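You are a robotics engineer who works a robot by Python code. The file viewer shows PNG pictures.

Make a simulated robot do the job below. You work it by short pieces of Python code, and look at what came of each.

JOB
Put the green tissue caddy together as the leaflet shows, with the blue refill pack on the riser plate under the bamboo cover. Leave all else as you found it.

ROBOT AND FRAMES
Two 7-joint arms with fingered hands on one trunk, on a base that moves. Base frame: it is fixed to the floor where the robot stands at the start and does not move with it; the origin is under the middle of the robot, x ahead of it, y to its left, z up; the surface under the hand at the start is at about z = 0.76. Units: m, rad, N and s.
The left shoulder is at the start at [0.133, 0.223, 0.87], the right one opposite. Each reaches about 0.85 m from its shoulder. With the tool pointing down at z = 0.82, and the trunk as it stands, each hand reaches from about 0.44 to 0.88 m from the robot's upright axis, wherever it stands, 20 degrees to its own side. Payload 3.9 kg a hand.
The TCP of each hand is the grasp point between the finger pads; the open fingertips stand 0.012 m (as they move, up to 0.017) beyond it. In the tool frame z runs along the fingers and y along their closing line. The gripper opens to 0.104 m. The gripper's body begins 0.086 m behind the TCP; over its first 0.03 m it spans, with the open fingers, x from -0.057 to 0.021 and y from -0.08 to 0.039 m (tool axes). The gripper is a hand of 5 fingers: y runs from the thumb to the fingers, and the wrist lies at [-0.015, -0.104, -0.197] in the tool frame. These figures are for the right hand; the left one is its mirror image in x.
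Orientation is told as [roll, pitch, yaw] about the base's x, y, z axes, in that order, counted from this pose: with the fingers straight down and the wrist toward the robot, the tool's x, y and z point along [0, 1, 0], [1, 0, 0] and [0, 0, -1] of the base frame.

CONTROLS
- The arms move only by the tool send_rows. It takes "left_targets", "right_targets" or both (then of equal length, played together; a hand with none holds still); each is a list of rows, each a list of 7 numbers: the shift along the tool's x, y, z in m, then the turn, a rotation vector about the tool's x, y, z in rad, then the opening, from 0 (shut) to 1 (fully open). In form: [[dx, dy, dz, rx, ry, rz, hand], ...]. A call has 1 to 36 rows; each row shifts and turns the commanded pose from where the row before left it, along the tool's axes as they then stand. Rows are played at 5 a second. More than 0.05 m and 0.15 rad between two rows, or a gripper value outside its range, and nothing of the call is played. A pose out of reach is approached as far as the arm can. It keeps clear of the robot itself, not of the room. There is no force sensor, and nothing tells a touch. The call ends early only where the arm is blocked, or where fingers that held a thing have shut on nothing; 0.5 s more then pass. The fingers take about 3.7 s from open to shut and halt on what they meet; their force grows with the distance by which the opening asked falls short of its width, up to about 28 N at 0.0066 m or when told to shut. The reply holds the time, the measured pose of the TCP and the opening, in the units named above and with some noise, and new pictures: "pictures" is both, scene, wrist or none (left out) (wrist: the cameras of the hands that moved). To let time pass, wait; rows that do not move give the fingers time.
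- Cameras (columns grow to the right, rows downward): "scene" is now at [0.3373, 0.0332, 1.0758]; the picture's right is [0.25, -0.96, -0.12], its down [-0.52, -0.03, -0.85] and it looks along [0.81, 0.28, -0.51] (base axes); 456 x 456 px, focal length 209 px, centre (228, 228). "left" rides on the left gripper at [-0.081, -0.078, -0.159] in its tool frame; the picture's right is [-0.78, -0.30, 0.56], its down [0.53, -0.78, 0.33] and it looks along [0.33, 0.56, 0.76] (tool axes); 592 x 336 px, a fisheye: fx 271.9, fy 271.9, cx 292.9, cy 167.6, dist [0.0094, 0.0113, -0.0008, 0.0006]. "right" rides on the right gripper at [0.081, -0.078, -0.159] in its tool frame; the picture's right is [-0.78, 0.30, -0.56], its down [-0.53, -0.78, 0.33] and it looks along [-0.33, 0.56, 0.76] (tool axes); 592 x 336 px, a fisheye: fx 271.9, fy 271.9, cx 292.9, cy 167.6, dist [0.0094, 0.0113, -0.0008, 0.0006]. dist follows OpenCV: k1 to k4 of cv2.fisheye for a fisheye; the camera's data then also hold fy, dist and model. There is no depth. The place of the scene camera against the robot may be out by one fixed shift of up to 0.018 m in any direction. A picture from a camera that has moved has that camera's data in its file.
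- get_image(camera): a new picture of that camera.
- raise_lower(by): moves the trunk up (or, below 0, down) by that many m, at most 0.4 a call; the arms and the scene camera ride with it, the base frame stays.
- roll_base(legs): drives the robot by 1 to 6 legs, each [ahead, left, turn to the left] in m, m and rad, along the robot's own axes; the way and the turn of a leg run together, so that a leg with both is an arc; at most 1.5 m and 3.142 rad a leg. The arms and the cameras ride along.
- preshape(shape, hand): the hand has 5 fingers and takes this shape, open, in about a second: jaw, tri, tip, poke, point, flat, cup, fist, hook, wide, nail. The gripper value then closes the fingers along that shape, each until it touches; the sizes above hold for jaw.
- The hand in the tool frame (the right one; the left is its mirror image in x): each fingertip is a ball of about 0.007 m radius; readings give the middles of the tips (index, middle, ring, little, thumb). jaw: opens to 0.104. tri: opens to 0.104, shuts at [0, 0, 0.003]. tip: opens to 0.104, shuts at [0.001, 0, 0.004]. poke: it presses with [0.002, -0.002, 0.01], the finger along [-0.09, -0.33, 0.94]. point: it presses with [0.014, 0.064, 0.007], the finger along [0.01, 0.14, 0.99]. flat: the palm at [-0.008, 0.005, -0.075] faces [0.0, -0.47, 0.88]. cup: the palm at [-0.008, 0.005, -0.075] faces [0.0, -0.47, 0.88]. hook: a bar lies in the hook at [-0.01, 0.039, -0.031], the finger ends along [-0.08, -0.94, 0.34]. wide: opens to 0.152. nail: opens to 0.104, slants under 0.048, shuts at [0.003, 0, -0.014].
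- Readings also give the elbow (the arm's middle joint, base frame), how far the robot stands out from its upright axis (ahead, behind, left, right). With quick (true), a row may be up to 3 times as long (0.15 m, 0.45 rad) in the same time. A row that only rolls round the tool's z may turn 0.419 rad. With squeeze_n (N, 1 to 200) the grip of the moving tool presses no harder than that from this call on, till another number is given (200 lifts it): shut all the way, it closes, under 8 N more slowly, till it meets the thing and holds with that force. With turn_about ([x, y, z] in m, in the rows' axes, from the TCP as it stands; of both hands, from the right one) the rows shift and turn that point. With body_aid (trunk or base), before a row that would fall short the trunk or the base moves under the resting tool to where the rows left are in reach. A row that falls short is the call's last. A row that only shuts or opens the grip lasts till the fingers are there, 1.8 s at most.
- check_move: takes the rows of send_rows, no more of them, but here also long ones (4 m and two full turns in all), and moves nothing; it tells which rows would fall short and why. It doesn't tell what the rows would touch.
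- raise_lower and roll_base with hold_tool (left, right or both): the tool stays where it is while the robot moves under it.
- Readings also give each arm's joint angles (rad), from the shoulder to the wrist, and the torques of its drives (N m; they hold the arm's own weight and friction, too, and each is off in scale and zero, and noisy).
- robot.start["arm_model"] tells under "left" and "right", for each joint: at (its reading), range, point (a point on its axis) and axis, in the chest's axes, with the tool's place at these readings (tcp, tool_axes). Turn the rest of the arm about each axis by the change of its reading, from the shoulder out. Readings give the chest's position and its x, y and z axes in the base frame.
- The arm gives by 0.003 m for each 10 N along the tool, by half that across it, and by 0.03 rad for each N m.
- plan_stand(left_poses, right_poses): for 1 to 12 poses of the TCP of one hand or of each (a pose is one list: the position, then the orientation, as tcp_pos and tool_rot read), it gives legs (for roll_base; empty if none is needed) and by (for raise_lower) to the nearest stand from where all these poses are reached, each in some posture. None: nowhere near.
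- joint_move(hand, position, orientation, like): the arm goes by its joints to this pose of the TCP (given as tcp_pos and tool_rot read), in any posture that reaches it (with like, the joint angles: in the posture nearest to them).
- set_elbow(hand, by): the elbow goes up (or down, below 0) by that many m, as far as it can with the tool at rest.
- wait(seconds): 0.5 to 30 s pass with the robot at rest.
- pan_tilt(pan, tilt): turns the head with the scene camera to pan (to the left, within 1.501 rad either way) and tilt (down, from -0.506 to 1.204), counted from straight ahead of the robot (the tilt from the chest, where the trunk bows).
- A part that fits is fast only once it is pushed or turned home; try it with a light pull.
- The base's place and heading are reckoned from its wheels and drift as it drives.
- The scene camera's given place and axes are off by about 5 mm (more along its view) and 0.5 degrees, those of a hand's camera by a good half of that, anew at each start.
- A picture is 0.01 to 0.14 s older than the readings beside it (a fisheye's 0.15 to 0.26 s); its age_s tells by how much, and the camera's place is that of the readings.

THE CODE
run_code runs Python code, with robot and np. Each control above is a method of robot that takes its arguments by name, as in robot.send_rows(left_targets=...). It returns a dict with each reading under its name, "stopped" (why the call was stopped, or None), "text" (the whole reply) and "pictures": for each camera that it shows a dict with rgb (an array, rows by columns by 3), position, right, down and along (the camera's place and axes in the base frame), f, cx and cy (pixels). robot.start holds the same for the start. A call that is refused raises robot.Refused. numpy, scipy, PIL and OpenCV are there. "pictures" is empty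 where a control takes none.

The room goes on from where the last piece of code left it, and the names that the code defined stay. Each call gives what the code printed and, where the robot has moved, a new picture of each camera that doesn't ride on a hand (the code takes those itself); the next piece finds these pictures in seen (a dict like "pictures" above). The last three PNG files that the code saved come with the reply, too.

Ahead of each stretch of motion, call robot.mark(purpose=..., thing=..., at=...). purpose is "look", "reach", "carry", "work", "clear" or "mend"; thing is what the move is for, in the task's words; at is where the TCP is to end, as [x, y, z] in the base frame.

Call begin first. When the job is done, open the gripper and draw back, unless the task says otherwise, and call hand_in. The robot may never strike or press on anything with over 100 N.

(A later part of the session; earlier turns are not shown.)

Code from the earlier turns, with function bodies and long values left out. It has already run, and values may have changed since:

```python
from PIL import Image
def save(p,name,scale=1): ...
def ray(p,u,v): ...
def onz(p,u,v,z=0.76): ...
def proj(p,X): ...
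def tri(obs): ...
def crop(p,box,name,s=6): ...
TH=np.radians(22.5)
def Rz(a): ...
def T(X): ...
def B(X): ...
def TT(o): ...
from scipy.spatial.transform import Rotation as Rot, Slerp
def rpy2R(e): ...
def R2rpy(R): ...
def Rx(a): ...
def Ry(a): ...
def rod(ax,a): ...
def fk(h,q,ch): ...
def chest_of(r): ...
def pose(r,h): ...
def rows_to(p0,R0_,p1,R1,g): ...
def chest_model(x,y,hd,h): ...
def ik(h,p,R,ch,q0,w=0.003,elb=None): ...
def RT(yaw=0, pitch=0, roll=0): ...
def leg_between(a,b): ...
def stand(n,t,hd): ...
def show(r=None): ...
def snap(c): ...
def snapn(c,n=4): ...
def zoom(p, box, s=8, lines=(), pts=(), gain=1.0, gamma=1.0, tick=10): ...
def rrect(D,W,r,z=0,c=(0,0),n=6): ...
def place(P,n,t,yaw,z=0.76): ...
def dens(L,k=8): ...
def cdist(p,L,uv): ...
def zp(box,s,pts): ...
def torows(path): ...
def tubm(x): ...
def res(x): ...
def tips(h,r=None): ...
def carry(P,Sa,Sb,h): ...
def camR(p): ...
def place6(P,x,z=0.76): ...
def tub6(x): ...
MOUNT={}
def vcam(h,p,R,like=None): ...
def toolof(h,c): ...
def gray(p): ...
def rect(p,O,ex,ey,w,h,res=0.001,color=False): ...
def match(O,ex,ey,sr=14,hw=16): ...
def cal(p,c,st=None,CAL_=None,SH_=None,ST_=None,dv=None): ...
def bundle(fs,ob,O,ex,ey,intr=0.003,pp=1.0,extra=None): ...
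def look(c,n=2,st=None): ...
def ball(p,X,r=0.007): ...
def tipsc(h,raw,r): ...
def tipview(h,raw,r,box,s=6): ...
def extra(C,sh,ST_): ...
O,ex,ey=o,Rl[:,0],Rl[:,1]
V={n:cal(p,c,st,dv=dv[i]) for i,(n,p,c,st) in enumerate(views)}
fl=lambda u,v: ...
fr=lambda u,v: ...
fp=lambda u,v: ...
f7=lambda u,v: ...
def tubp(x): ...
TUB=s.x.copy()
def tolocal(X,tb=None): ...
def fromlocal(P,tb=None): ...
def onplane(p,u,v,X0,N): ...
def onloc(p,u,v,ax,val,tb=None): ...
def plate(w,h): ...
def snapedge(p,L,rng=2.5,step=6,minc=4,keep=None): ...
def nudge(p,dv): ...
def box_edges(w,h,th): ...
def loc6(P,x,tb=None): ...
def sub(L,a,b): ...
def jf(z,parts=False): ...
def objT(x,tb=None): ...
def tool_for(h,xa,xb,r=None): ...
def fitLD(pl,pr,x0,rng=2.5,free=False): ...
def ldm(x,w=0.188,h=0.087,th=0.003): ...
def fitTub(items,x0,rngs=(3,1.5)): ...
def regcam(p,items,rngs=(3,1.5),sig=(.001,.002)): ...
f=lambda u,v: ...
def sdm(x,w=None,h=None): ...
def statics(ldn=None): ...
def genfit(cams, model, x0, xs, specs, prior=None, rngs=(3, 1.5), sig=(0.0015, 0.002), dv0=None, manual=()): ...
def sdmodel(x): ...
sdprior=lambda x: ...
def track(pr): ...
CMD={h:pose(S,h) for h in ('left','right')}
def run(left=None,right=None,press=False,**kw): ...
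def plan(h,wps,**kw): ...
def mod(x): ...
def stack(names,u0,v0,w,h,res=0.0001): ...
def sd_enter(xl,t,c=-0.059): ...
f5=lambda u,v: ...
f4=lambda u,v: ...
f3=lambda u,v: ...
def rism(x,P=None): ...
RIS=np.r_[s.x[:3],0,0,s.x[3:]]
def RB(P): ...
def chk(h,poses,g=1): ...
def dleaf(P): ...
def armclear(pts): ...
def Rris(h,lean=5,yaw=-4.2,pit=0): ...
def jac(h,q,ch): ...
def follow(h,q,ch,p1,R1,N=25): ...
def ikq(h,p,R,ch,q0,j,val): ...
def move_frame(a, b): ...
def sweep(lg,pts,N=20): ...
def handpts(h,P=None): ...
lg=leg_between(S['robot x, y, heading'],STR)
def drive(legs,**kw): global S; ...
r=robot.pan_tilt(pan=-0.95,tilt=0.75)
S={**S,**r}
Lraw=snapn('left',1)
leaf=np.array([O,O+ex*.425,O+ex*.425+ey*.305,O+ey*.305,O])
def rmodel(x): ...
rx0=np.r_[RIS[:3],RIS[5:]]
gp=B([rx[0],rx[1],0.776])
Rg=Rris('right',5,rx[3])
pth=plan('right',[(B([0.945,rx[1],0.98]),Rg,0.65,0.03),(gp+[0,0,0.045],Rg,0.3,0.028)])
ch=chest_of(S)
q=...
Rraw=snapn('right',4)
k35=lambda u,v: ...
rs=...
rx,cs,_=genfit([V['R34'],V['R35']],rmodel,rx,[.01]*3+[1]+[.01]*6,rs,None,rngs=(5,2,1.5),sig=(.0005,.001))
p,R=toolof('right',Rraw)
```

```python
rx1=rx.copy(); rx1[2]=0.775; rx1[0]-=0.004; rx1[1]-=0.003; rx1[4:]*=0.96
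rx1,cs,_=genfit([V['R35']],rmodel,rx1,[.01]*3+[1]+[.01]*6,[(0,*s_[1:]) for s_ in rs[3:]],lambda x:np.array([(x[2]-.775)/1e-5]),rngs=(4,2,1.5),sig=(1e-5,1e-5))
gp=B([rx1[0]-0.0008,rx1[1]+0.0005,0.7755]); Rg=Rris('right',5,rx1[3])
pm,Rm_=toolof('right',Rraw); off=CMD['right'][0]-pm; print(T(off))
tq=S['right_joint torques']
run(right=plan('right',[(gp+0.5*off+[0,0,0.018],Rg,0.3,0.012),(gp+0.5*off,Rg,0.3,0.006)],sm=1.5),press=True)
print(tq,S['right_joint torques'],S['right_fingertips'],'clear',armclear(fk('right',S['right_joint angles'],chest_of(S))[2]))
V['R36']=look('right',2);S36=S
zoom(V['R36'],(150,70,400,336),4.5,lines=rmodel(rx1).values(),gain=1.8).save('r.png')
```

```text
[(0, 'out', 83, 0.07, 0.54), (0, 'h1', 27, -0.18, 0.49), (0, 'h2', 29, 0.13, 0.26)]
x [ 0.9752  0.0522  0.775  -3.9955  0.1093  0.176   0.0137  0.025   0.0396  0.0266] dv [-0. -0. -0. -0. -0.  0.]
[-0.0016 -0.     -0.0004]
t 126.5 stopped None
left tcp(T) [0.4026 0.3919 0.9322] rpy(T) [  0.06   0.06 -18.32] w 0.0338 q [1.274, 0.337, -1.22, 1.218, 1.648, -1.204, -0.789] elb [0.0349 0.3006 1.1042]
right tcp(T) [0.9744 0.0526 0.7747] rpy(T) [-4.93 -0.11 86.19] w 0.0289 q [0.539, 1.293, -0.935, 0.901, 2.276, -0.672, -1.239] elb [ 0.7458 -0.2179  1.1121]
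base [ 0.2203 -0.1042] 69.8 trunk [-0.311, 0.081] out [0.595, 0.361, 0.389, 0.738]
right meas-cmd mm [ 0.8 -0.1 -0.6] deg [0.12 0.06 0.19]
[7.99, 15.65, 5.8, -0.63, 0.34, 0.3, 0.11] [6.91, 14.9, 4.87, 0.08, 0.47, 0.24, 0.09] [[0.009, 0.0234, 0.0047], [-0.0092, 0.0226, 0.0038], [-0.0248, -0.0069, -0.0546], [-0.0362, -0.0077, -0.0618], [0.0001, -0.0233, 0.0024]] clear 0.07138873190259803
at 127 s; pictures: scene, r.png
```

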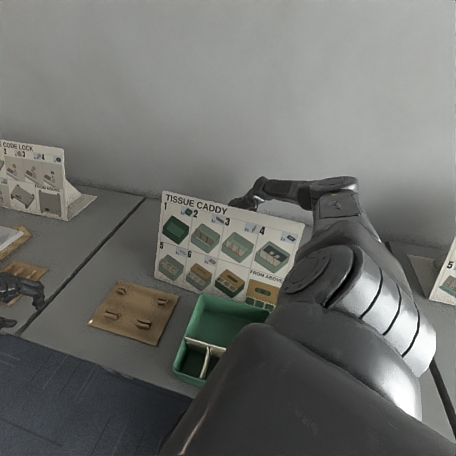

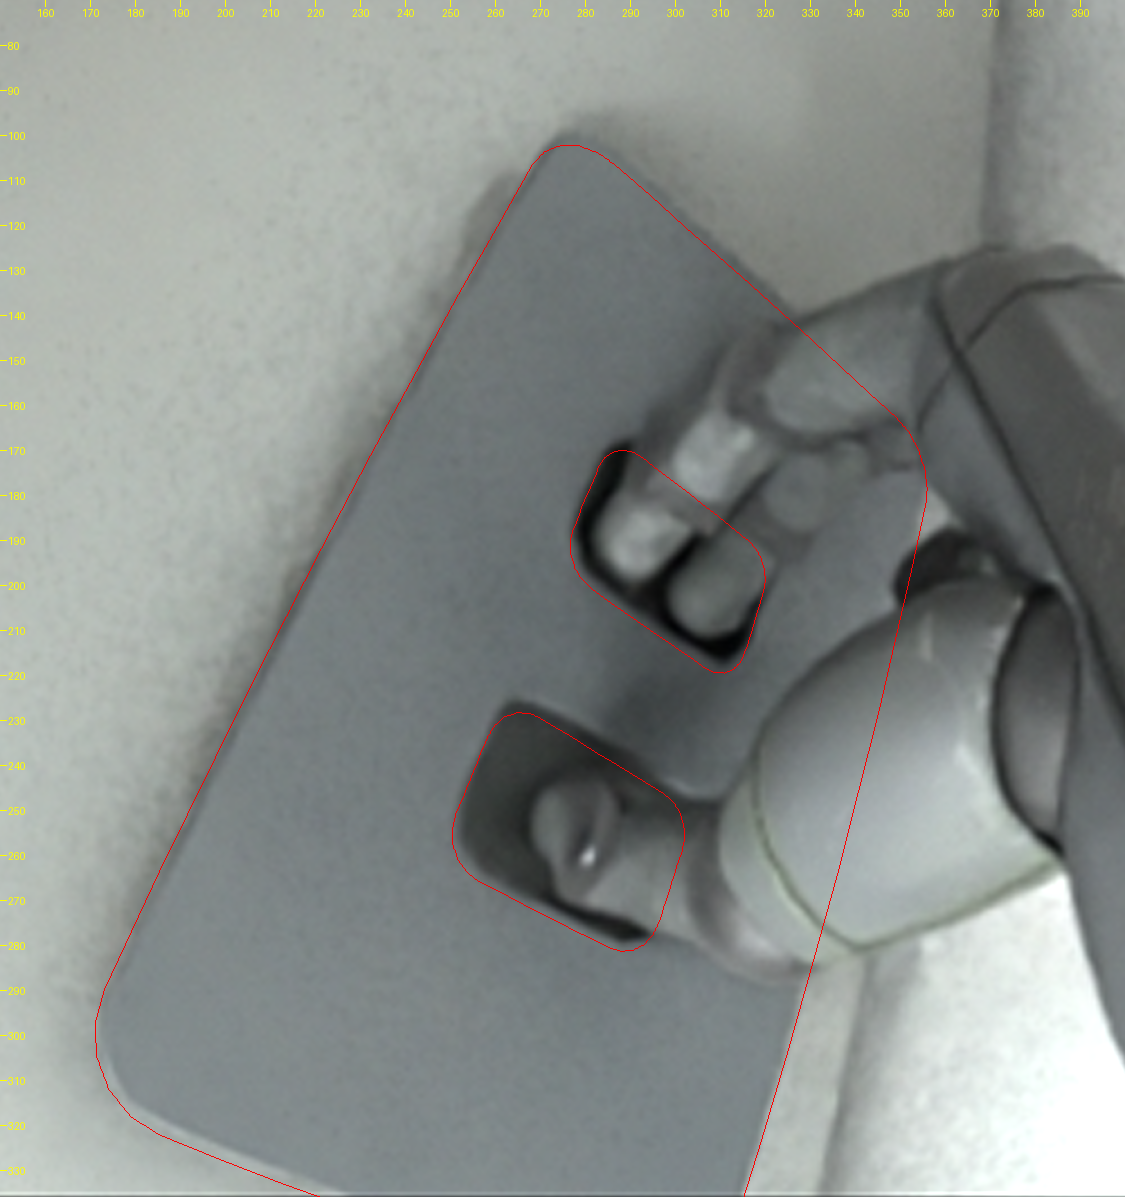

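```python
run(right=plan('right',[(None,None,0.1,1),(None,None,0.1,1,2)],sm=1),squeeze_n=10,press=True); print(S['right_fingertips'])
V['R37']=look('right',1);S37=S
robot.mark(purpose='carry',thing='riser plate',at=fromlocal([0.035,0,0.782]).tolist())
p,R=CMD['right']
run(right=plan('right',[(p+[0,0,0.012],R,0.1,0.006),(p+B([-0.003,0,0.04]),R,0.1,0.015)],sm=1.5)); print(S['right_fingertips'])
V['R38']=look('right',2);S38=S
ls=[carry(v,S37,S38,'right') for v in rmodel(rx1).values()]
Image.fromarray(np.hstack([np.array(zoom(V['R37'],(150,70,400,336),2.8,lines=rmodel(rx1).values(),gain=1.8,tick=20)),np.array(zoom(V['R38'],(150,70,400,336),2.8,lines=ls,gain=1.8,tick=20))])).save('r.png')
```

```text
t 128.3 stopped None
left tcp(T) [0.4026 0.392  0.9322] rpy(T) [  0.06   0.06 -18.32] w 0.0338 q [1.274, 0.337, -1.22, 1.22, 1.648, -1.204, -0.789] elb [0.0363 0.3033 1.1039]
right tcp(T) [0.9754 0.0525 0.7742] rpy(T) [-4.93  0.   86.19] w 0.0216 q [0.539, 1.292, -0.937, 0.899, 2.272, -0.672, -1.237] elb [ 0.7471 -0.2127  1.109 ]
base [ 0.2203 -0.1042] 69.8 trunk [-0.311, 0.081] out [0.595, 0.361, 0.389, 0.738]
right meas-cmd mm [ 1.8 -0.1 -1.1] deg [0.   0.07 0.19]
[[0.0079, 0.0156, 0.004], [-0.0092, 0.0181, 0.0036], [-0.0252, -0.0065, -0.0644], [-0.0369, -0.0062, -0.0692], [0.001, -0.0142, 0.001]]
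t 129.8 stopped None
left tcp(T) [0.4026 0.392  0.9322] rpy(T) [  0.06   0.06 -18.32] w 0.0338 q [1.274, 0.337, -1.22, 1.218, 1.648, -1.204, -0.789] elb [0.0363 0.3033 1.1039]
right tcp(T) [0.9716 0.0521 0.8137] rpy(T) [-4.87  0.06 86.3 ] w 0.02 q [0.55, 1.393, -0.937, 1.031, 2.231, -0.674, -1.127] elb [ 0.7504 -0.2362  1.1355]
base [ 0.2203 -0.1042] 69.8 trunk [-0.311, 0.081] out [0.595, 0.361, 0.389, 0.735]
right meas-cmd mm [ 1.  -0.5 -1.6] deg [-0.05  0.13  0.3 ]
[[0.0085, 0.0153, 0.0024], [-0.0085, 0.0166, 0.0031], [-0.0249, -0.0036, -0.0661], [-0.0374, -0.0064, -0.0716], [0.001, -0.0142, 0.001]]
at 130 s; pictures: scene, r.png
```

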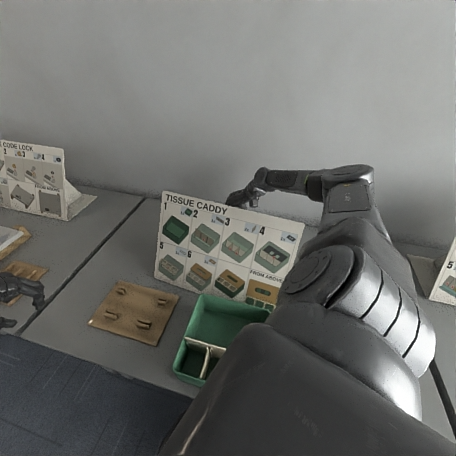

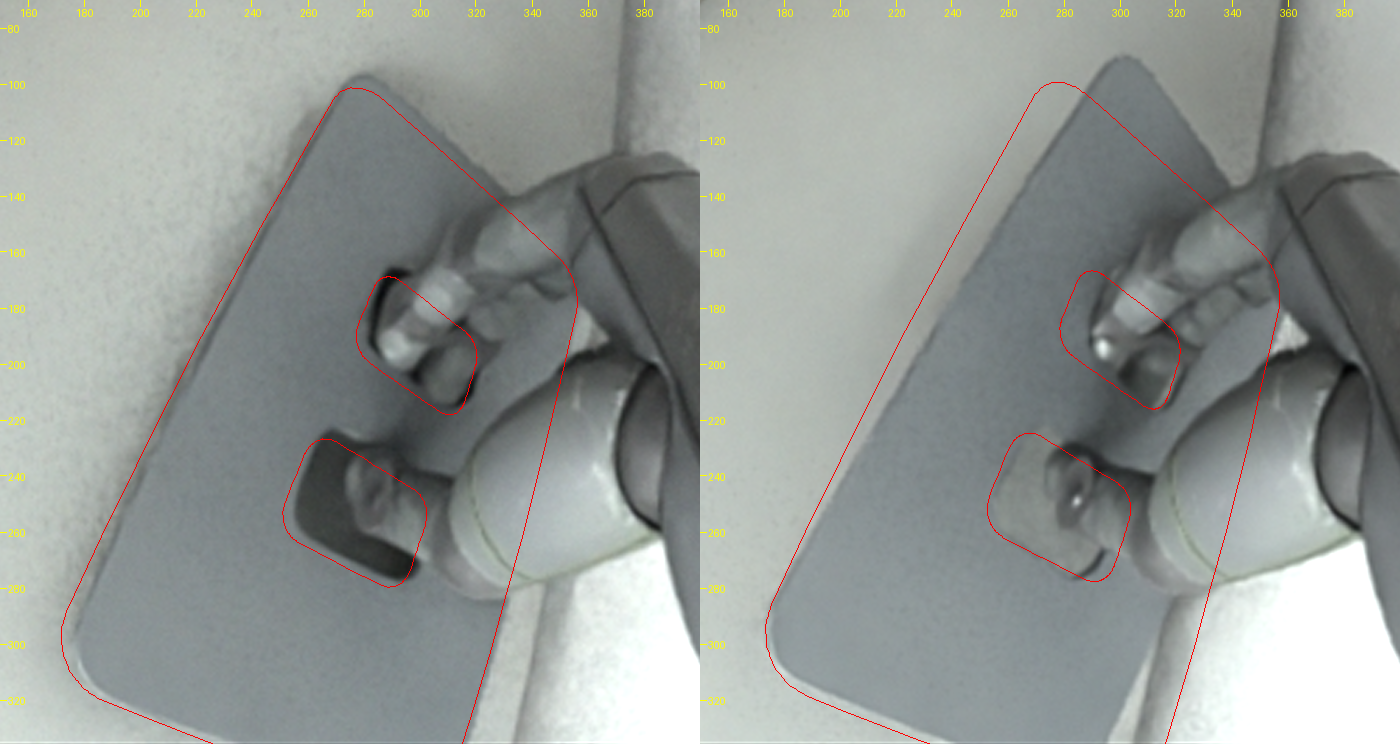

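```python
RD=np.array([0.1090,0.1755,0.0137,0.025,0.0400,0.0272])
def r6(x): return rism(np.r_[x,RD])
man=[(0,'out',zp((150,70),2.8,np.array([(1122,56),(1070,115),(960,285),(860,452),(790,580),(769,630),(800,690),(900,735),(1170,100),(1222,175),(1165,610),(1112,730)])-[700,0])),
     (0,'h2',zp((150,70),2.8,np.array([(1035,433),(1008,470),(988,510),(1030,552),(1075,575),(1105,555)])-[700,0]))]
x,cs,_=genfit([V['R38']],r6,np.array([.973,.053,.815,0,0,-8]),[.01]*3+[1]*3,[],None,rngs=(0,),sig=(1e-5,1e-5),manual=man)
kout=lambda u,v:u<300 or v<132 or v>285
x,cs,_=genfit([V['R38']],r6,x,[.01]*3+[1]*3,[(0,'out',None,kout,3),(0,'h2',None,lambda u,v:u<272 or v>266,3)],None,rngs=(2,1.5),sig=(1e-5,1e-5))
def intool(x,r,h):
    p,R=pose(r,h); Ro=Rz(TH)@Rot.from_euler('xyz',x[3:6],degrees=True).as_matrix(); return R.T@(B(x[:3])-p),R.T@Ro
def fromtool(PR,r,h):
    p,R=pose(r,h) if isinstance(r,dict) else r; return np.r_[T(p+R@PR[0]),Rot.from_matrix(Rz(-TH)@R@PR[1]).as_euler('xyz',degrees=True)]
def tool_at(PR,x):
    R=Rz(TH)@Rot.from_euler('xyz',x[3:6],degrees=True).as_matrix()@PR[1].T; return B(x[:3])-R@PR[0],R
RH=intool(x,S38,'right'); print(RH); print('tips in riser frame',(np.array(S['right_fingertips'])[[0,1,4]]-RH[0])@RH[1])
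print('tool when riser level',np.degrees(R2rpy(Rz(-TH)@tool_at(RH,np.zeros(6))[1])))
zoom(cs[0],(150,70,400,336),4,lines=r6(x).values(),gain=1.8).save('r.png')
```

```text
[(0, 'out', 12, 0.11, 0.65), (0, 'h2', 6, -0.17, 1.17)]
x [ 0.9717  0.0511  0.8179  7.39   12.9802 -4.4141] dv [-0. -0. -0. -0.  0. -0.]
[(0, 'out', 100, 0.01, 0.26), (0, 'h2', 13, -0.08, 0.99)]
x [ 0.9722  0.0522  0.8175  7.7268 11.7756 -4.8374] dv [ 0. -0. -0. -0. -0.  0.]
(array([-0.0009,  0.0001, -0.0037]), array([[-0.9579, -0.0583, -0.2811],
       [-0.0193,  0.99  , -0.1394],
       [ 0.2865, -0.1281, -0.9495]]))
tips in riser frame [[-0.0076  0.0137 -0.0106]
 [ 0.0089  0.0159 -0.0066]
 [-0.0002 -0.0148 -0.003 ]]
tool when riser level [-16.4933   8.0145  91.1173]
at 130 s; pictures: r.png
```

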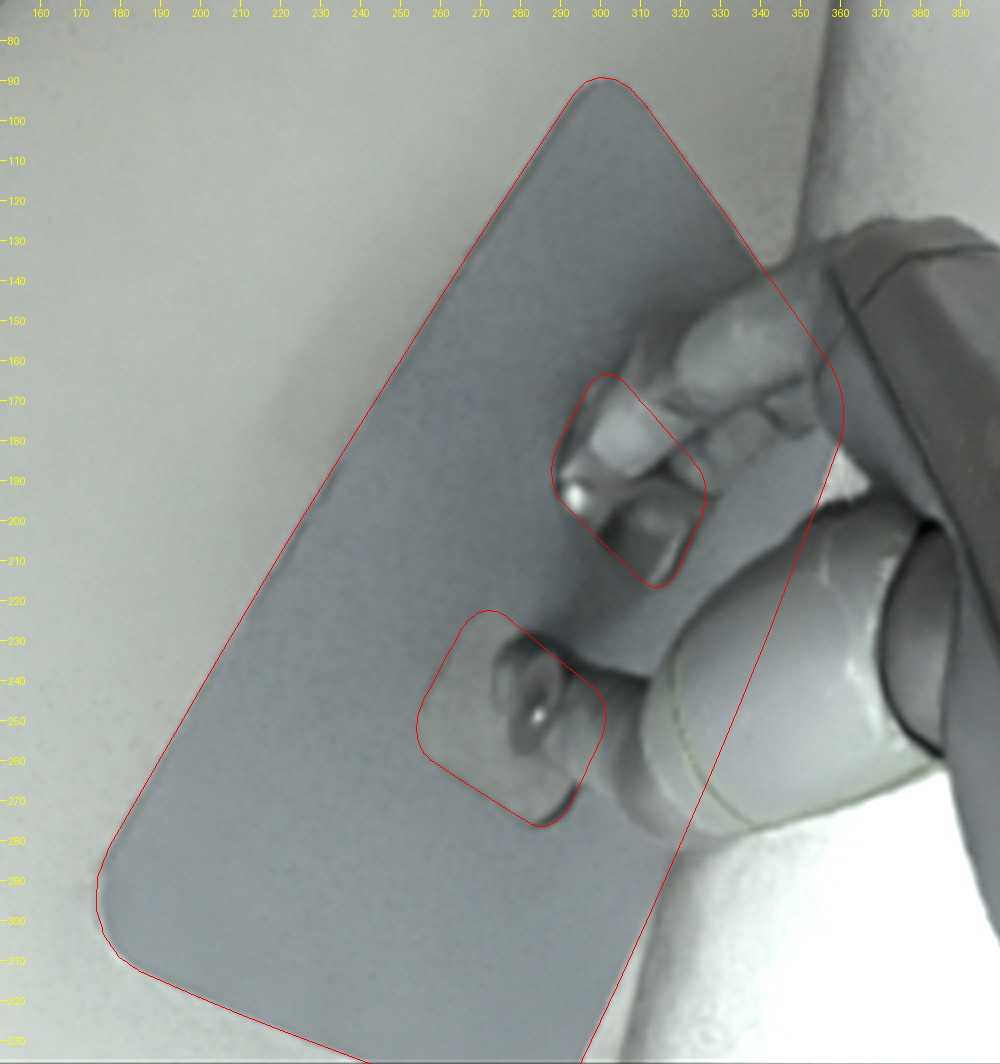

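```python
p,R=CMD['right']; Rl_=tool_at(RH,np.array([0,0,0,3,4,-4]))[1]
run(right=plan('right',[(B([0.95,0.052,0.98]),R,0.1,0.03),(B([0.90,0.052,1.12]),Rl_,0.1,0.03)],sm=3))
V['R39']=look('right',1); save(V['R39'],'r.png',2)
RL=RT(-20,0,-35); PLo=B([0.48,0.175,1.05])-RL@MOUNT['left'][0]; print(T(PLo))
PR_=[('rishi',*tool_at(RH,np.array([.526,-.037,.90,0,0,0]))),('rislo',*tool_at(RH,np.array([.526,-.037,.782,0,0,0]))),('up',B([.526,-.037,.92]),RT(80)),('packhi',B([.77,-.29,.9]),RT(0,-8)),('pack',B([.79,-.29,.79]),RT(0,-8)),('packin',B([.526,-.037,.83]),RT(0,-8)),('frame',B([.47,-.32,.79]),RT()),('frameon',B([.432,-.037,.89]),RT()),('cover',B([.63,-.32,.79]),RT()),('coveron',B([.563,-.037,.89]),RT())]
for bn,bt,hd in [(0.09,-0.05,0),(0.05,-0.05,12),(0.02,-0.08,20)]:
    st=stand(bn,bt,hd); Rm_,tm_=move_frame(S['robot x, y, heading'],st); c0=chest_of(S); ch=(Rm_@c0[0]+tm_,Rm_@c0[1]); q=np.array(S['right_joint angles']); print(bn,bt,hd)
    for nm,p,R in PR_:
        q=follow('right',q,ch,p,R,15); pts=fk('right',q,ch)[2]; print('   ',nm,q.round(2),T(pts[3]).round(2))
    q=follow('left',S['left_joint angles'],ch,PLo,RL); print('    left',q.round(2),T(fk('left',q,ch)[2][3]).round(2))
```

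```text
t 133.0 stopped None
left tcp(T) [0.4027 0.3917 0.9323] rpy(T) [  0.06   0.06 -18.32] w 0.0338 q [1.278, 0.337, -1.22, 1.22, 1.648, -1.204, -0.787] elb [0.036  0.3028 1.1014]
right tcp(T) [0.8988 0.0528 1.1207] rpy(T) [-12.66   4.81  87.45] w 0.0185 q [0.771, 1.728, -0.461, 1.6, 1.717, -1.258, -0.431] elb [ 0.7347 -0.2962  1.239 ]
base [ 0.2203 -0.1042] 69.8 trunk [-0.311, 0.081] out [0.595, 0.361, 0.389, 0.628]
right meas-cmd mm [-1.2  0.8  0.7] deg [ 0.11 -0.13  0.  ]
[0.5446 0.1251 0.8728]
0.09 -0.05 0
    rishi [ 0.95  0.36 -1.05  1.79  1.   -1.34 -0.53] [ 0.36 -0.37  1.01]
    rislo [ 0.78  0.35 -1.14  1.61  0.88 -1.1  -0.66] [ 0.33 -0.37  0.97]
    up [ 0.94  0.35 -0.92  1.7   1.19 -1.36 -0.36] [ 0.36 -0.37  1.01]
    packhi [ 0.96  0.43 -0.68  1.17  0.49 -1.07  0.42] [ 0.36 -0.4   1.03]
    pack [ 0.94  0.3  -0.71  0.77  0.47 -0.73  0.34] [ 0.36 -0.36  1.01]
    packin [ 0.49  0.13 -0.97  1.85 -0.19 -1.57  0.96] [ 0.26 -0.3   0.91]
    frame [ 0.12  0.95 -0.57  2.14  0.34 -1.14  0.88] [ 0.14 -0.54  1.  ]
    frameon [ 0.52  0.1  -1.03  2.15 -0.09 -2.    0.99] [ 0.27 -0.29  0.91]
    cover [ 0.54  0.63 -0.6   1.58  0.47 -1.12  0.53] [ 0.25 -0.46  0.96]
    coveron [ 0.72  0.08 -0.88  1.76  0.09 -1.73  0.89] [ 0.32 -0.29  0.95]
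    left [ 0.84  1.04 -1.11  1.75  1.63 -0.65  0.26] [0.24 0.44 1.08]
0.05 -0.05 12
    rishi [ 0.9   0.56 -0.94  1.83  1.02 -1.32 -0.5 ] [ 0.37 -0.38  1.02]
    rislo [ 0.73  0.53 -1.02  1.65  0.89 -1.07 -0.62] [ 0.33 -0.38  0.98]
    up [ 0.89  0.57 -0.81  1.74  1.22 -1.33 -0.34] [ 0.36 -0.38  1.02]
    packhi [ 0.89  0.65 -0.59  1.21  0.54 -1.06  0.46] [ 0.36 -0.41  1.03]
    pack [ 0.87  0.51 -0.63  0.83  0.51 -0.73  0.39] [ 0.37 -0.37  1.01]
    packin [ 0.49  0.29 -0.84  1.89 -0.14 -1.59  1.04] [ 0.28 -0.31  0.91]
    frame [-0.12  1.14 -0.38  2.15  0.34 -1.05  1.1 ] [ 0.17 -0.56  1.05]
    frameon [ 0.53  0.26 -0.89  2.19 -0.02 -2.01  1.07] [ 0.29 -0.3   0.92]
    cover [ 0.4   0.83 -0.47  1.6   0.53 -1.07  0.63] [ 0.26 -0.48  0.99]
    coveron [ 0.72  0.27 -0.77  1.8   0.14 -1.74  0.95] [ 0.34 -0.3   0.96]
    left [ 1.    0.63 -1.14  1.37  1.68 -0.84  0.06] [0.21 0.39 1.05]
0.02 -0.08 20
    rishi [ 0.88  0.63 -0.89  1.8   1.01 -1.3  -0.47] [ 0.37 -0.39  1.02]
    rislo [ 0.72  0.59 -0.96  1.62  0.89 -1.05 -0.57] [ 0.34 -0.38  0.98]
    up [ 0.87  0.64 -0.76  1.71  1.21 -1.3  -0.3 ] [ 0.37 -0.39  1.02]
    packhi [ 0.84  0.75 -0.54  1.21  0.53 -1.06  0.53] [ 0.36 -0.42  1.04]
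    pack [ 0.83  0.6  -0.58  0.83  0.49 -0.74  0.46] [ 0.37 -0.38  1.01]
    packin [ 0.51  0.34 -0.79  1.84 -0.13 -1.6   1.1 ] [ 0.29 -0.32  0.92]
    frame [-0.24  1.19 -0.29  2.17  0.3  -1.07  1.25] [ 0.2  -0.58  1.06]
    frameon [ 0.56  0.3  -0.83  2.14  0.   -2.02  1.14] [ 0.3  -0.31  0.93]
    cover [ 0.32  0.91 -0.4   1.61  0.52 -1.06  0.73] [ 0.27 -0.5   1.  ]
    coveron [ 0.73  0.34 -0.72  1.75  0.16 -1.74  1.  ] [ 0.35 -0.3   0.96]
    left [ 1.1   0.34 -1.13  0.96  1.78 -0.98 -0.21] [0.19 0.31 1.05]
at 133 s; pictures: scene, r.png
```

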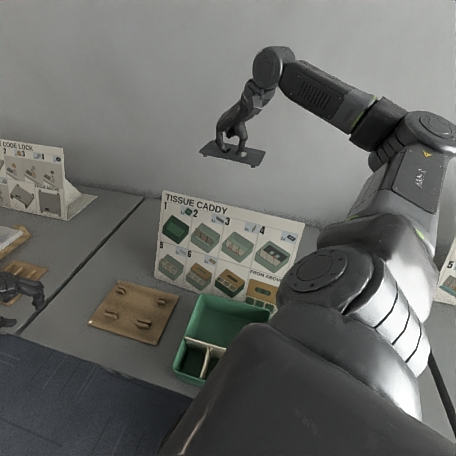

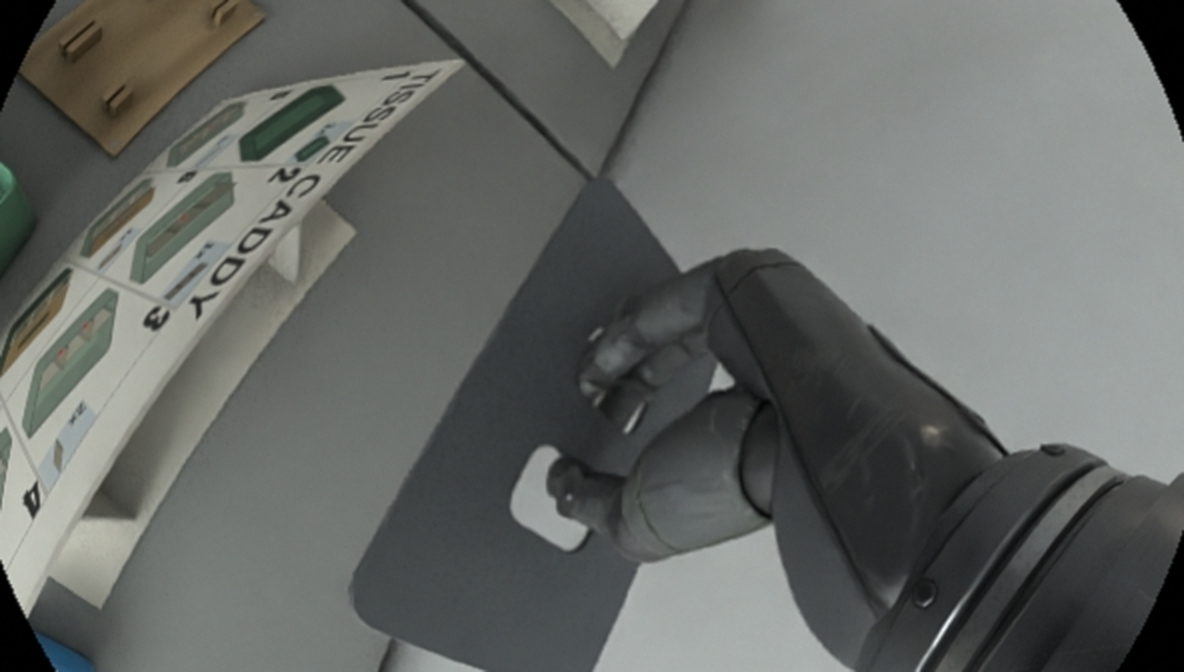

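```python
lg=leg_between(S['robot x, y, heading'],stand(0.04,-0.07,15)); print(lg)
rp=r6(fromtool(RH,S,'right'))['out'][::3]-[0,0,0.015]
sw=sweep(lg,np.vstack([handpts('left'),handpts('right'),rp])); md=min(dleaf(P).min() for b,P in sw)
print('min leaflet dist',md,'max n',max(T(P)[:,0].max() for b,P in sw),'base',[b[:2].round(2).tolist() for b,P in sw[3::4]])
if md>0.045 and drive([lg]):
    p1,R1=tool_at(RH,np.array([.526,-.037,.895,0,0,0.6])); pc,Rc=CMD['right']
    Rmid=Rot.from_rotvec(0.75*Rot.from_matrix(R1@Rc.T).as_rotvec()).as_matrix()@Rc
    pr_=plan('right',[(B([0.53,-0.16,1.03]),Rmid,0.1,0.035),(p1+[0,0,0.04],R1,0.1,0.028),(p1,R1,0.1,0.015)],sm=3)
    pl_=plan('left',[(B([0.55,0.14,0.92]),RT(-45,0,-18),0.6,0.02),(PLo,RL,0.8,0.02)])
    print('leaf',min(dleaf(r6(fromtool(RH,P[:2],'right'))['out']).min() for P in pr_),min(dleaf(handpts('left',P[:2])).min() for P in pl_),len(pr_),len(pl_))
    run(left=pl_,right=pr_)
    r=robot.pan_tilt(pan=-0.35,tilt=0.9); S={**S,**r}
    V['L40']=look('left',3);V['R40']=look('right',3);S40=S
    ls=list(r6(fromtool(RH,S,'right')).values())+[tubp(TUB)['top'],tubp(TUB)['in'],statics()['ldbT']]
    zoom(V['L40'],(300,30,592,336),4,lines=ls,gain=1.3).save('l.png'); zoom(V['R40'],(80,50,400,336),4,lines=ls,gain=1.3).save('r.png')
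```

```text
[-0.11435134552948065, 0.15259612830856958, -0.9565015305021265]
min leaflet dist 0.06547074943344082 max n 0.9619442781819459 base [[0.18, -0.11], [0.14, -0.11], [0.11, -0.1], [0.07, -0.09], [0.04, -0.07]]
t 135.7 stopped None
left tcp(T) [0.5482 0.0677 0.931 ] rpy(T) [  0.11   0.06 -72.86] w 0.0338 q [1.278, 0.333, -1.222, 1.22, 1.646, -1.206, -0.785] elb [0.2605 0.3137 1.101 ]
right tcp(T) [ 0.5609 -0.5346  1.1199] rpy(T) [-12.72   4.7   33.02] w 0.0193 q [0.773, 1.73, -0.464, 1.599, 1.721, -1.255, -0.435] elb [ 0.183  -0.6006  1.2395]
base [ 0.037  -0.0774] 15.43 trunk [-0.31, 0.082] out [0.593, 0.362, 0.389, 0.627]
leaf 0.08339971059338795 0.029977059358028607 24 13
t 141.5 stopped None
left tcp(T) [0.5459 0.1262 0.8729] rpy(T) [-35.01   0.   -19.81] w 0.0833 q [1.038, 0.541, -1.129, 1.241, 1.717, -0.901, -0.04] elb [0.1949 0.3607 1.05  ]
right tcp(T) [ 0.5289 -0.0371  0.8913] rpy(T) [-16.39   7.85  91.46] w 0.0193 q [0.881, 0.574, -0.92, 1.81, 0.997, -1.306, -0.49] elb [ 0.3707 -0.3831  1.0183]
base [ 0.037  -0.0774] 15.43 trunk [-0.31, 0.082] out [0.623, 0.361, 0.455, 0.465]
left meas-cmd mm [1.3 1.1 0.1] deg [-0.01  0.    0.19]
right meas-cmd mm [2.7 0.5 0.1] deg [ 0.16  0.11 -0.27]
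at 143 s; pictures: scene, l.png, r.png
```

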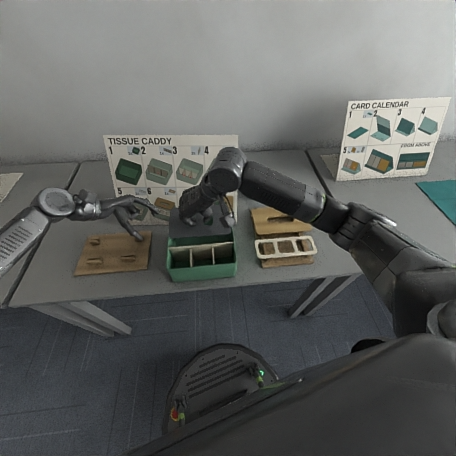

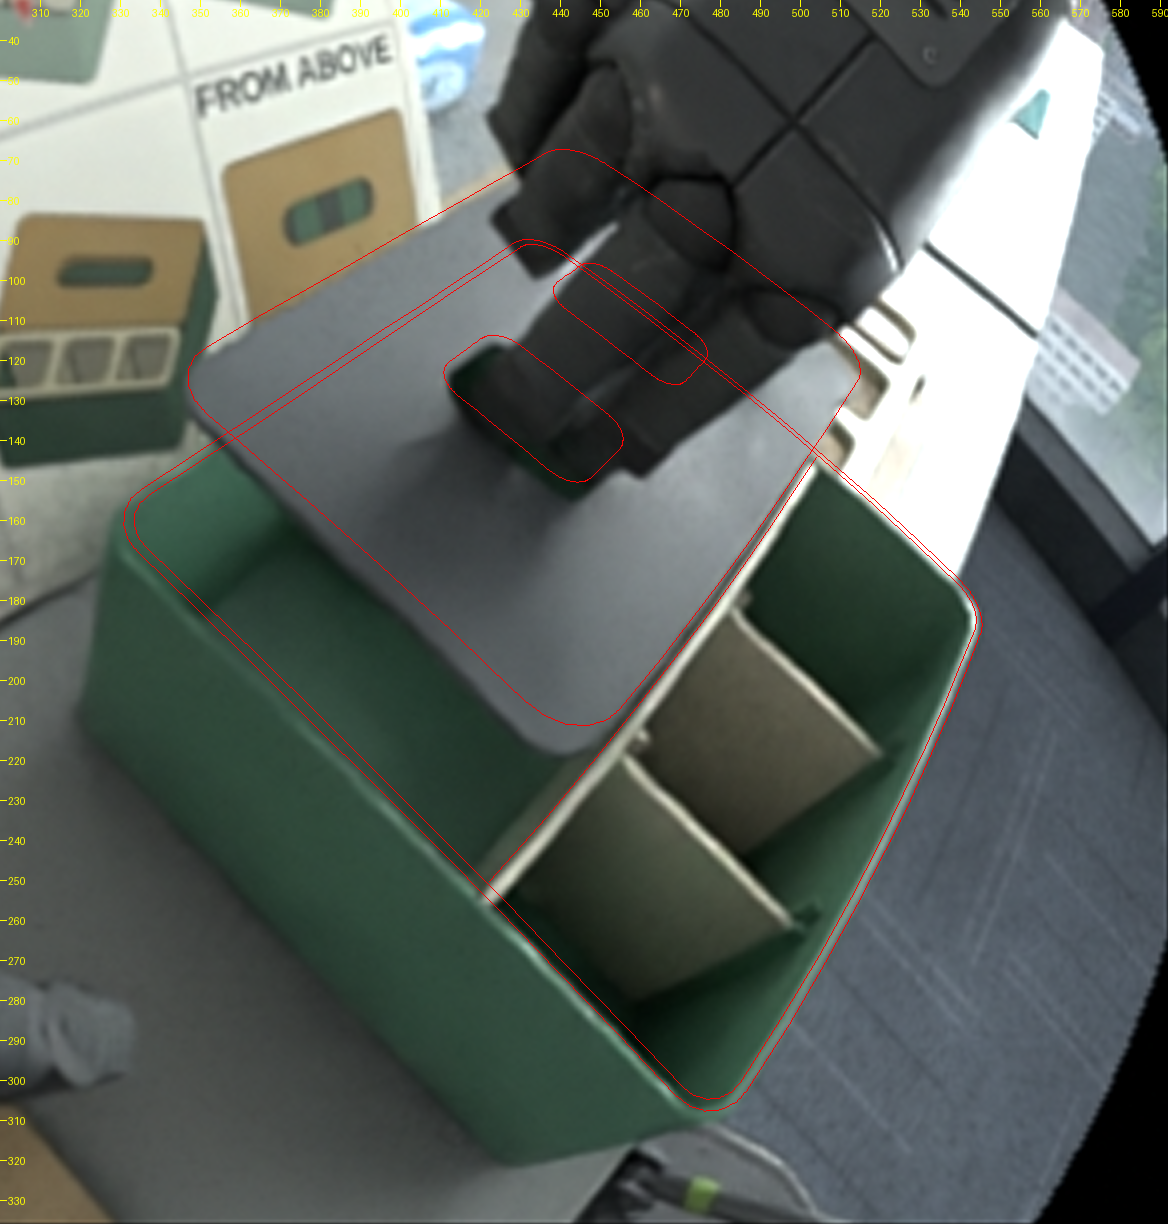

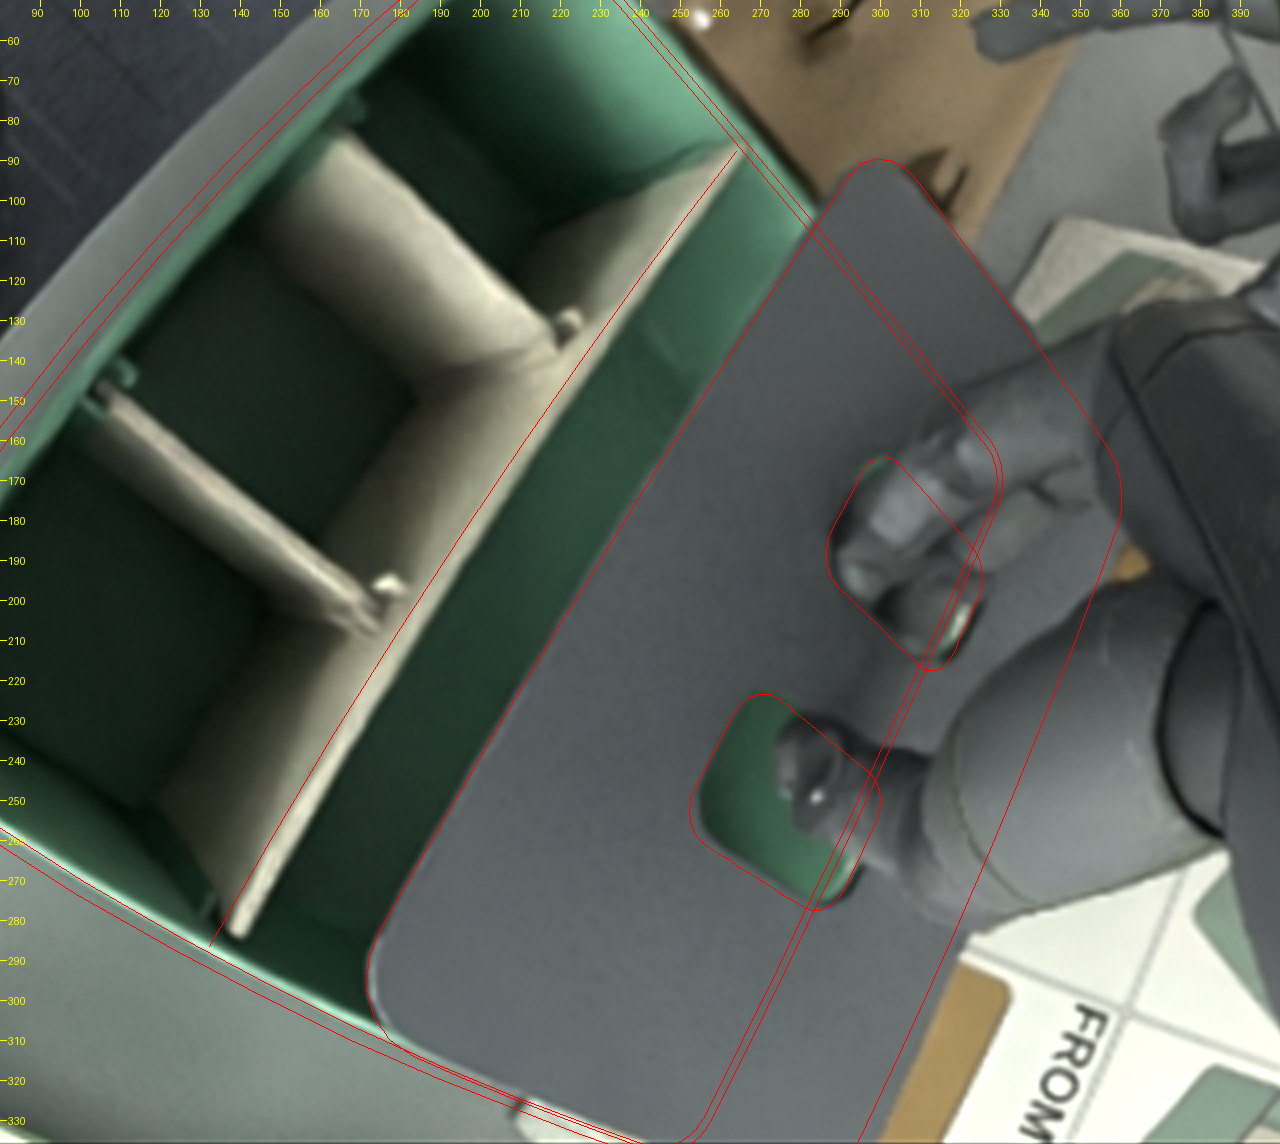

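```python
cams=[V['L40'],V['R40']]
def tubat(x3,ldn=-0.024):
    tb=np.r_[x3,TUB[3:]]; M=tubp(tb); M.update({'ld'+k:loc6(v,np.array([ldn,0,0.766,0,0,0]),tb) for k,v in box_edges(.188,.087,.003).items()}); return M
def rt_model(x):
    M=tubat(x[:3]); d=RD.copy(); d[:2]=x[9:11]; M.update(rism(np.r_[x[3:9],d])); M['outb']=M['out']-[0,0,0.0015]; M['outt']=M['out']+[0,0,0.0015]; return M
man=[(0,'top',zp((300,30),4,[(160,478),(215,444),(116,535),(850,475),(940,552),(978,620),(900,822),(780,1045)])),(0,'in',zp((300,30),4,[(200,622),(400,822),(600,1023)])),(0,'ldfT',zp((300,30),4,[(520,885),(600,785),(770,548)])),
     (0,'outb',zp((300,30),4,[(200,430),(300,523),(450,667),(560,759)])),(0,'outt',zp((300,30),4,[(240,333),(400,235),(470,193)])),(0,'out',zp((300,30),4,[(680,645),(780,498)])),
     (1,'top',zp((80,50),4,[(10,478),(200,240),(400,30),(650,18),(780,172),(20,842),(200,945),(350,1025)])),(1,'ldbT',zp((80,50),4,[(260,903),(400,665),(600,375),(730,185)])),
     (1,'outb',zp((80,50),4,[(400,885),(550,635),(700,390),(800,240)])),(1,'outt',zp((80,50),4,[(880,158),(960,228),(1010,300),(450,1075),(550,1115),(940,975),(880,1100)]))]
rprior=lambda x:(x[9:]-RD[:2])/.002
XR=[.01,.01,1]+[.01]*3+[1]*3+[.01]*2
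x,cs,dv3=genfit(cams,rt_model,np.r_[TUB[:3],fromtool(RH,S,'right'),RD[:2]],XR,[],rprior,rngs=(0,),manual=man)
rspec=[(0,'top',None,lambda u,v:(u<355 and 140<v<166) or (u>510 and v>150),2),(0,'in',None,lambda u,v:345<u<475 and v>178 and not 414<u<430,1.5),(0,'ldfT',None,lambda u,v:225<v<252 or 188<v<208 or 150<v<175,2),
       (0,'outb',None,lambda u,v:v>132 and u<447,3),(0,'outt',None,lambda u,v:v<118 and 355<u<420,3),(0,'out',None,lambda u,v:u>458 and v>145,1.2),
       (1,'top',None,lambda u,v:(u<185 and v<180) or (v<100 and u<280) or (u<165 and v>240),2),(1,'ldbT',(.03,.97),None,2),(1,'outb',None,lambda u,v:105<v<290 and u<285,2),(1,'outt',None,lambda u,v:v<128 and u>290 or v>312 or (u>290 and v>288),2)]
x,cs,dv3=genfit(cams,rt_model,x,XR,rspec,rprior,rngs=(2,1.5),dv0=dv3)
TUB[:3]=x[:3]; print('riser in tub',tolocal(B(x[3:6])),x[6:9]-[0,0,x[2]])
M=rt_model(x); ls=[M[k] for k in ('top','in','ldbT','ldfT','outb','outt','h1','h2')]
zoom(cs[0],(300,30,592,336),3.5,lines=ls,gain=1.3).save('l.png'); zoom(cs[1],(20,0,400,336),3,lines=ls,gain=1.3).save('r.png')
```

```text
[(0, 'top', 8, 0.27, 1.16), (0, 'in', 3, 0.41, 0.3), (0, 'ldfT', 3, 0.58, 0.5), (0, 'outb', 4, -0.03, 0.22), (0, 'outt', 3, 0.45, 0.8), (0, 'out', 2, -0.34, 0.31), (1, 'top', 8, -0.23, 0.67), (1, 'ldbT', 4, 0.12, 0.94), (1, 'outb', 4, -0.0, 0.28), (1, 'outt', 7, 0.06, 0.73)]
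x [ 0.4935 -0.0335  1.0523  0.5302 -0.0346  0.8907  2.7875 -3.1387  1.7137  0.1091  0.1803] dv [ 0.0025  0.0002 -0.0005  0.0011  0.0001 -0.0002 -0.0025 -0.0002  0.0007 -0.0004 -0.0001  0.0007]
[(0, 'top', 40, -0.0, 0.44), (0, 'in', 40, -0.05, 0.24), (0, 'ldfT', 22, -0.13, 0.17), (0, 'outb', 28, 0.01, 0.5), (0, 'outt', 18, -0.0, 0.21), (0, 'out', 15, 0.17, 0.39), (1, 'top', 87, -0.02, 0.37), (1, 'ldbT', 55, -0.03, 0.17), (1, 'outb', 54, -0.04, 0.39), (1, 'outt', 25, -0.03, 0.36)]
x [ 0.4932 -0.0338  1.2941  0.5284 -0.035   0.8948 -0.9574 -1.3461  0.3717  0.1095  0.1773] dv [ 0.0012  0.0016  0.0001 -0.0037 -0.0007  0.0015 -0.0012 -0.0016  0.0008  0.0004  0.0007 -0.0006]
riser in tub [ 0.0352 -0.002   0.8948] [-0.9574 -1.3461 -0.9224]
at 143 s; pictures: l.png, r.png
```

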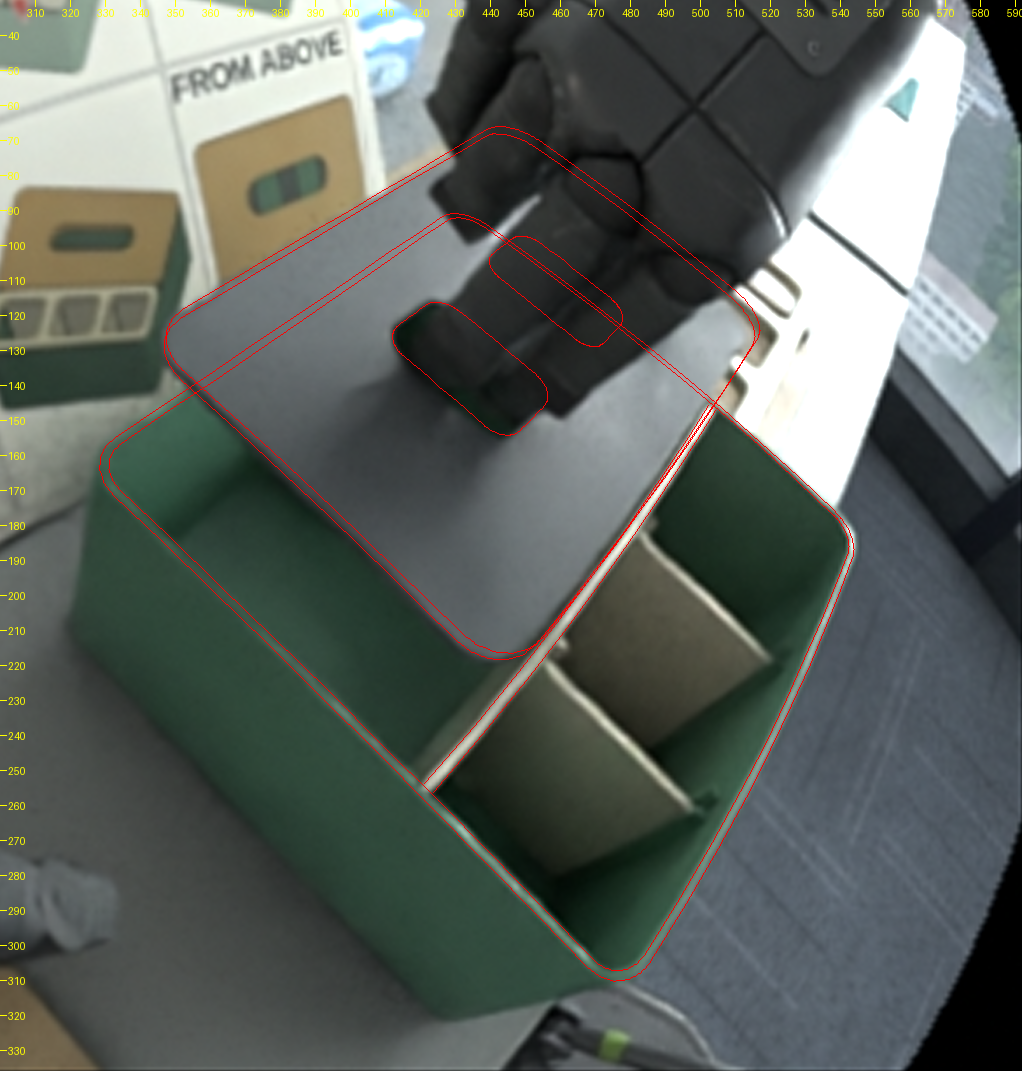

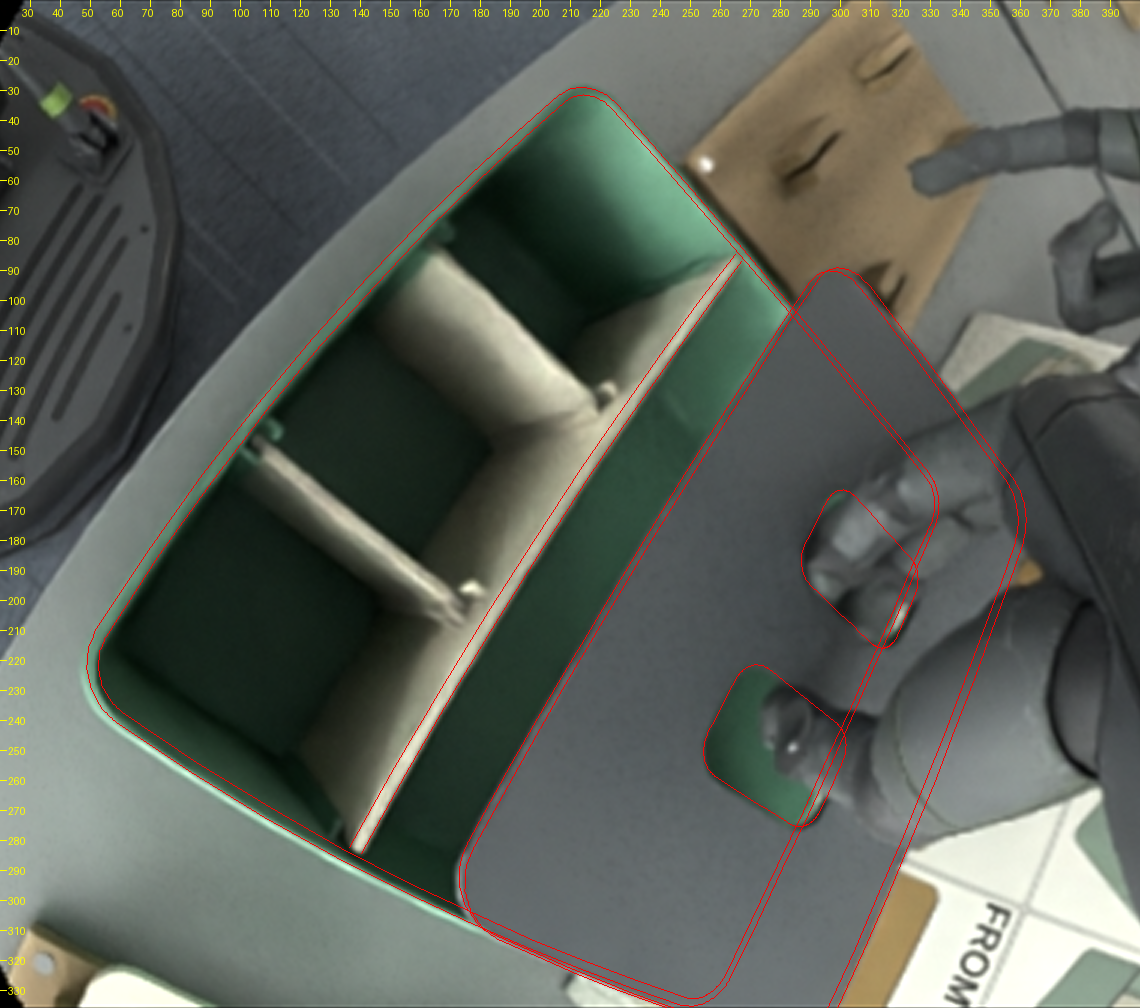

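```python
RD[:2]=[0.1095,0.177]
xl=np.r_[tolocal(B(x[3:6])),x[6:9]-[0,0,x[2]]]; xt=np.array([0.0352,-0.0005,0.861,0,0,0])
run(right=plan('right',[(*tool_for('right',xl,xt+[0,0,0.015,0,0,0]),0.1,0.008),(*tool_for('right',xl,xt),0.1,0.006)],sm=1.5))
rspec[6]=(1,'top',None,lambda u,v:(u<185 and v<180) or (v<90 and u<280),2); rspec.append((1,'in',None,lambda u,v:80<u<150 and v>245,3))
def risfit(xt,dv0,tag):
    V['L'+tag]=look('left',1);V['R'+tag]=look('right',1); cams=[V['L'+tag],V['R'+tag]]
    x,cs,dv=genfit(cams,rt_model,np.r_[TUB[:3],T(fromlocal(xt[:3])),xt[3:]+[0,0,TUB[2]],RD[:2]],XR,rspec,rprior,rngs=(3,1.5),dv0=dv0)
    TUB[:3]=x[:3]; xl=np.r_[tolocal(B(x[3:6])),x[6:9]-[0,0,x[2]]]; print('riser in tub',xl)
    M=rt_model(x); ls=[M[k] for k in ('in','ldbT','outt')]
    zoom(cs[0],(300,60,570,336),4,lines=ls,gain=1.5).save('l.png'); zoom(cs[1],(100,50,380,336),3.5,lines=ls,gain=1.3).save('r.png'); return xl,dv
rspec[0]=(0,'top',None,lambda u,v:(u<340 and 150<v<166) or (u>510 and v>150),2)
rspec[3]=(0,'outb',None,lambda u,v:v>158 and u<430 and v>u*0.9-165,3); rspec[4]=(0,'outt',None,lambda u,v:v<140 and 355<u<405,2)
xl,dv3=risfit(xt,dv3,'41')
```

```text
t 144.7 stopped None
left tcp(T) [0.546  0.1263 0.8729] rpy(T) [-35.01   0.   -19.81] w 0.0833 q [1.038, 0.541, -1.129, 1.241, 1.717, -0.901, -0.04] elb [0.1949 0.3607 1.05  ]
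right tcp(T) [ 0.5299 -0.0351  0.858 ] rpy(T) [-15.36   6.93  92.66] w 0.0193 q [0.831, 0.567, -0.932, 1.749, 0.998, -1.227, -0.555] elb [ 0.3642 -0.3816  1.0069]
base [ 0.037  -0.0774] 15.43 trunk [-0.31, 0.082] out [0.623, 0.361, 0.455, 0.464]
right meas-cmd mm [1.  0.1 0.4] deg [-0.05 -0.31  0.14]
[(0, 'top', 21, -0.21, 0.61), (0, 'in', 40, 0.02, 0.4), (0, 'ldfT', 21, 0.12, 0.43), (0, 'outb', 30, -0.01, 0.22), (0, 'outt', 15, 0.05, 0.48), (1, 'top', 29, -0.0, 0.52), (1, 'ldbT', 62, -0.01, 0.16), (1, 'outb', 54, -0.01, 0.31), (1, 'outt', 39, 0.06, 0.41), (1, 'in', 10, 0.0, 0.52)]
x [ 0.4933 -0.0331  1.4934  0.5305 -0.0331  0.8609  1.2221 -2.2947  1.9496  0.1088  0.1786] dv [ 0.0008  0.0021  0.0024  0.0003 -0.0011  0.     -0.0008 -0.0021  0.0009 -0.0007 -0.0001  0.0003]
riser in tub [ 0.0372 -0.001   0.8609  1.2221 -2.2947  0.4562]
at 145 s; pictures: scene, l.png, r.png
```

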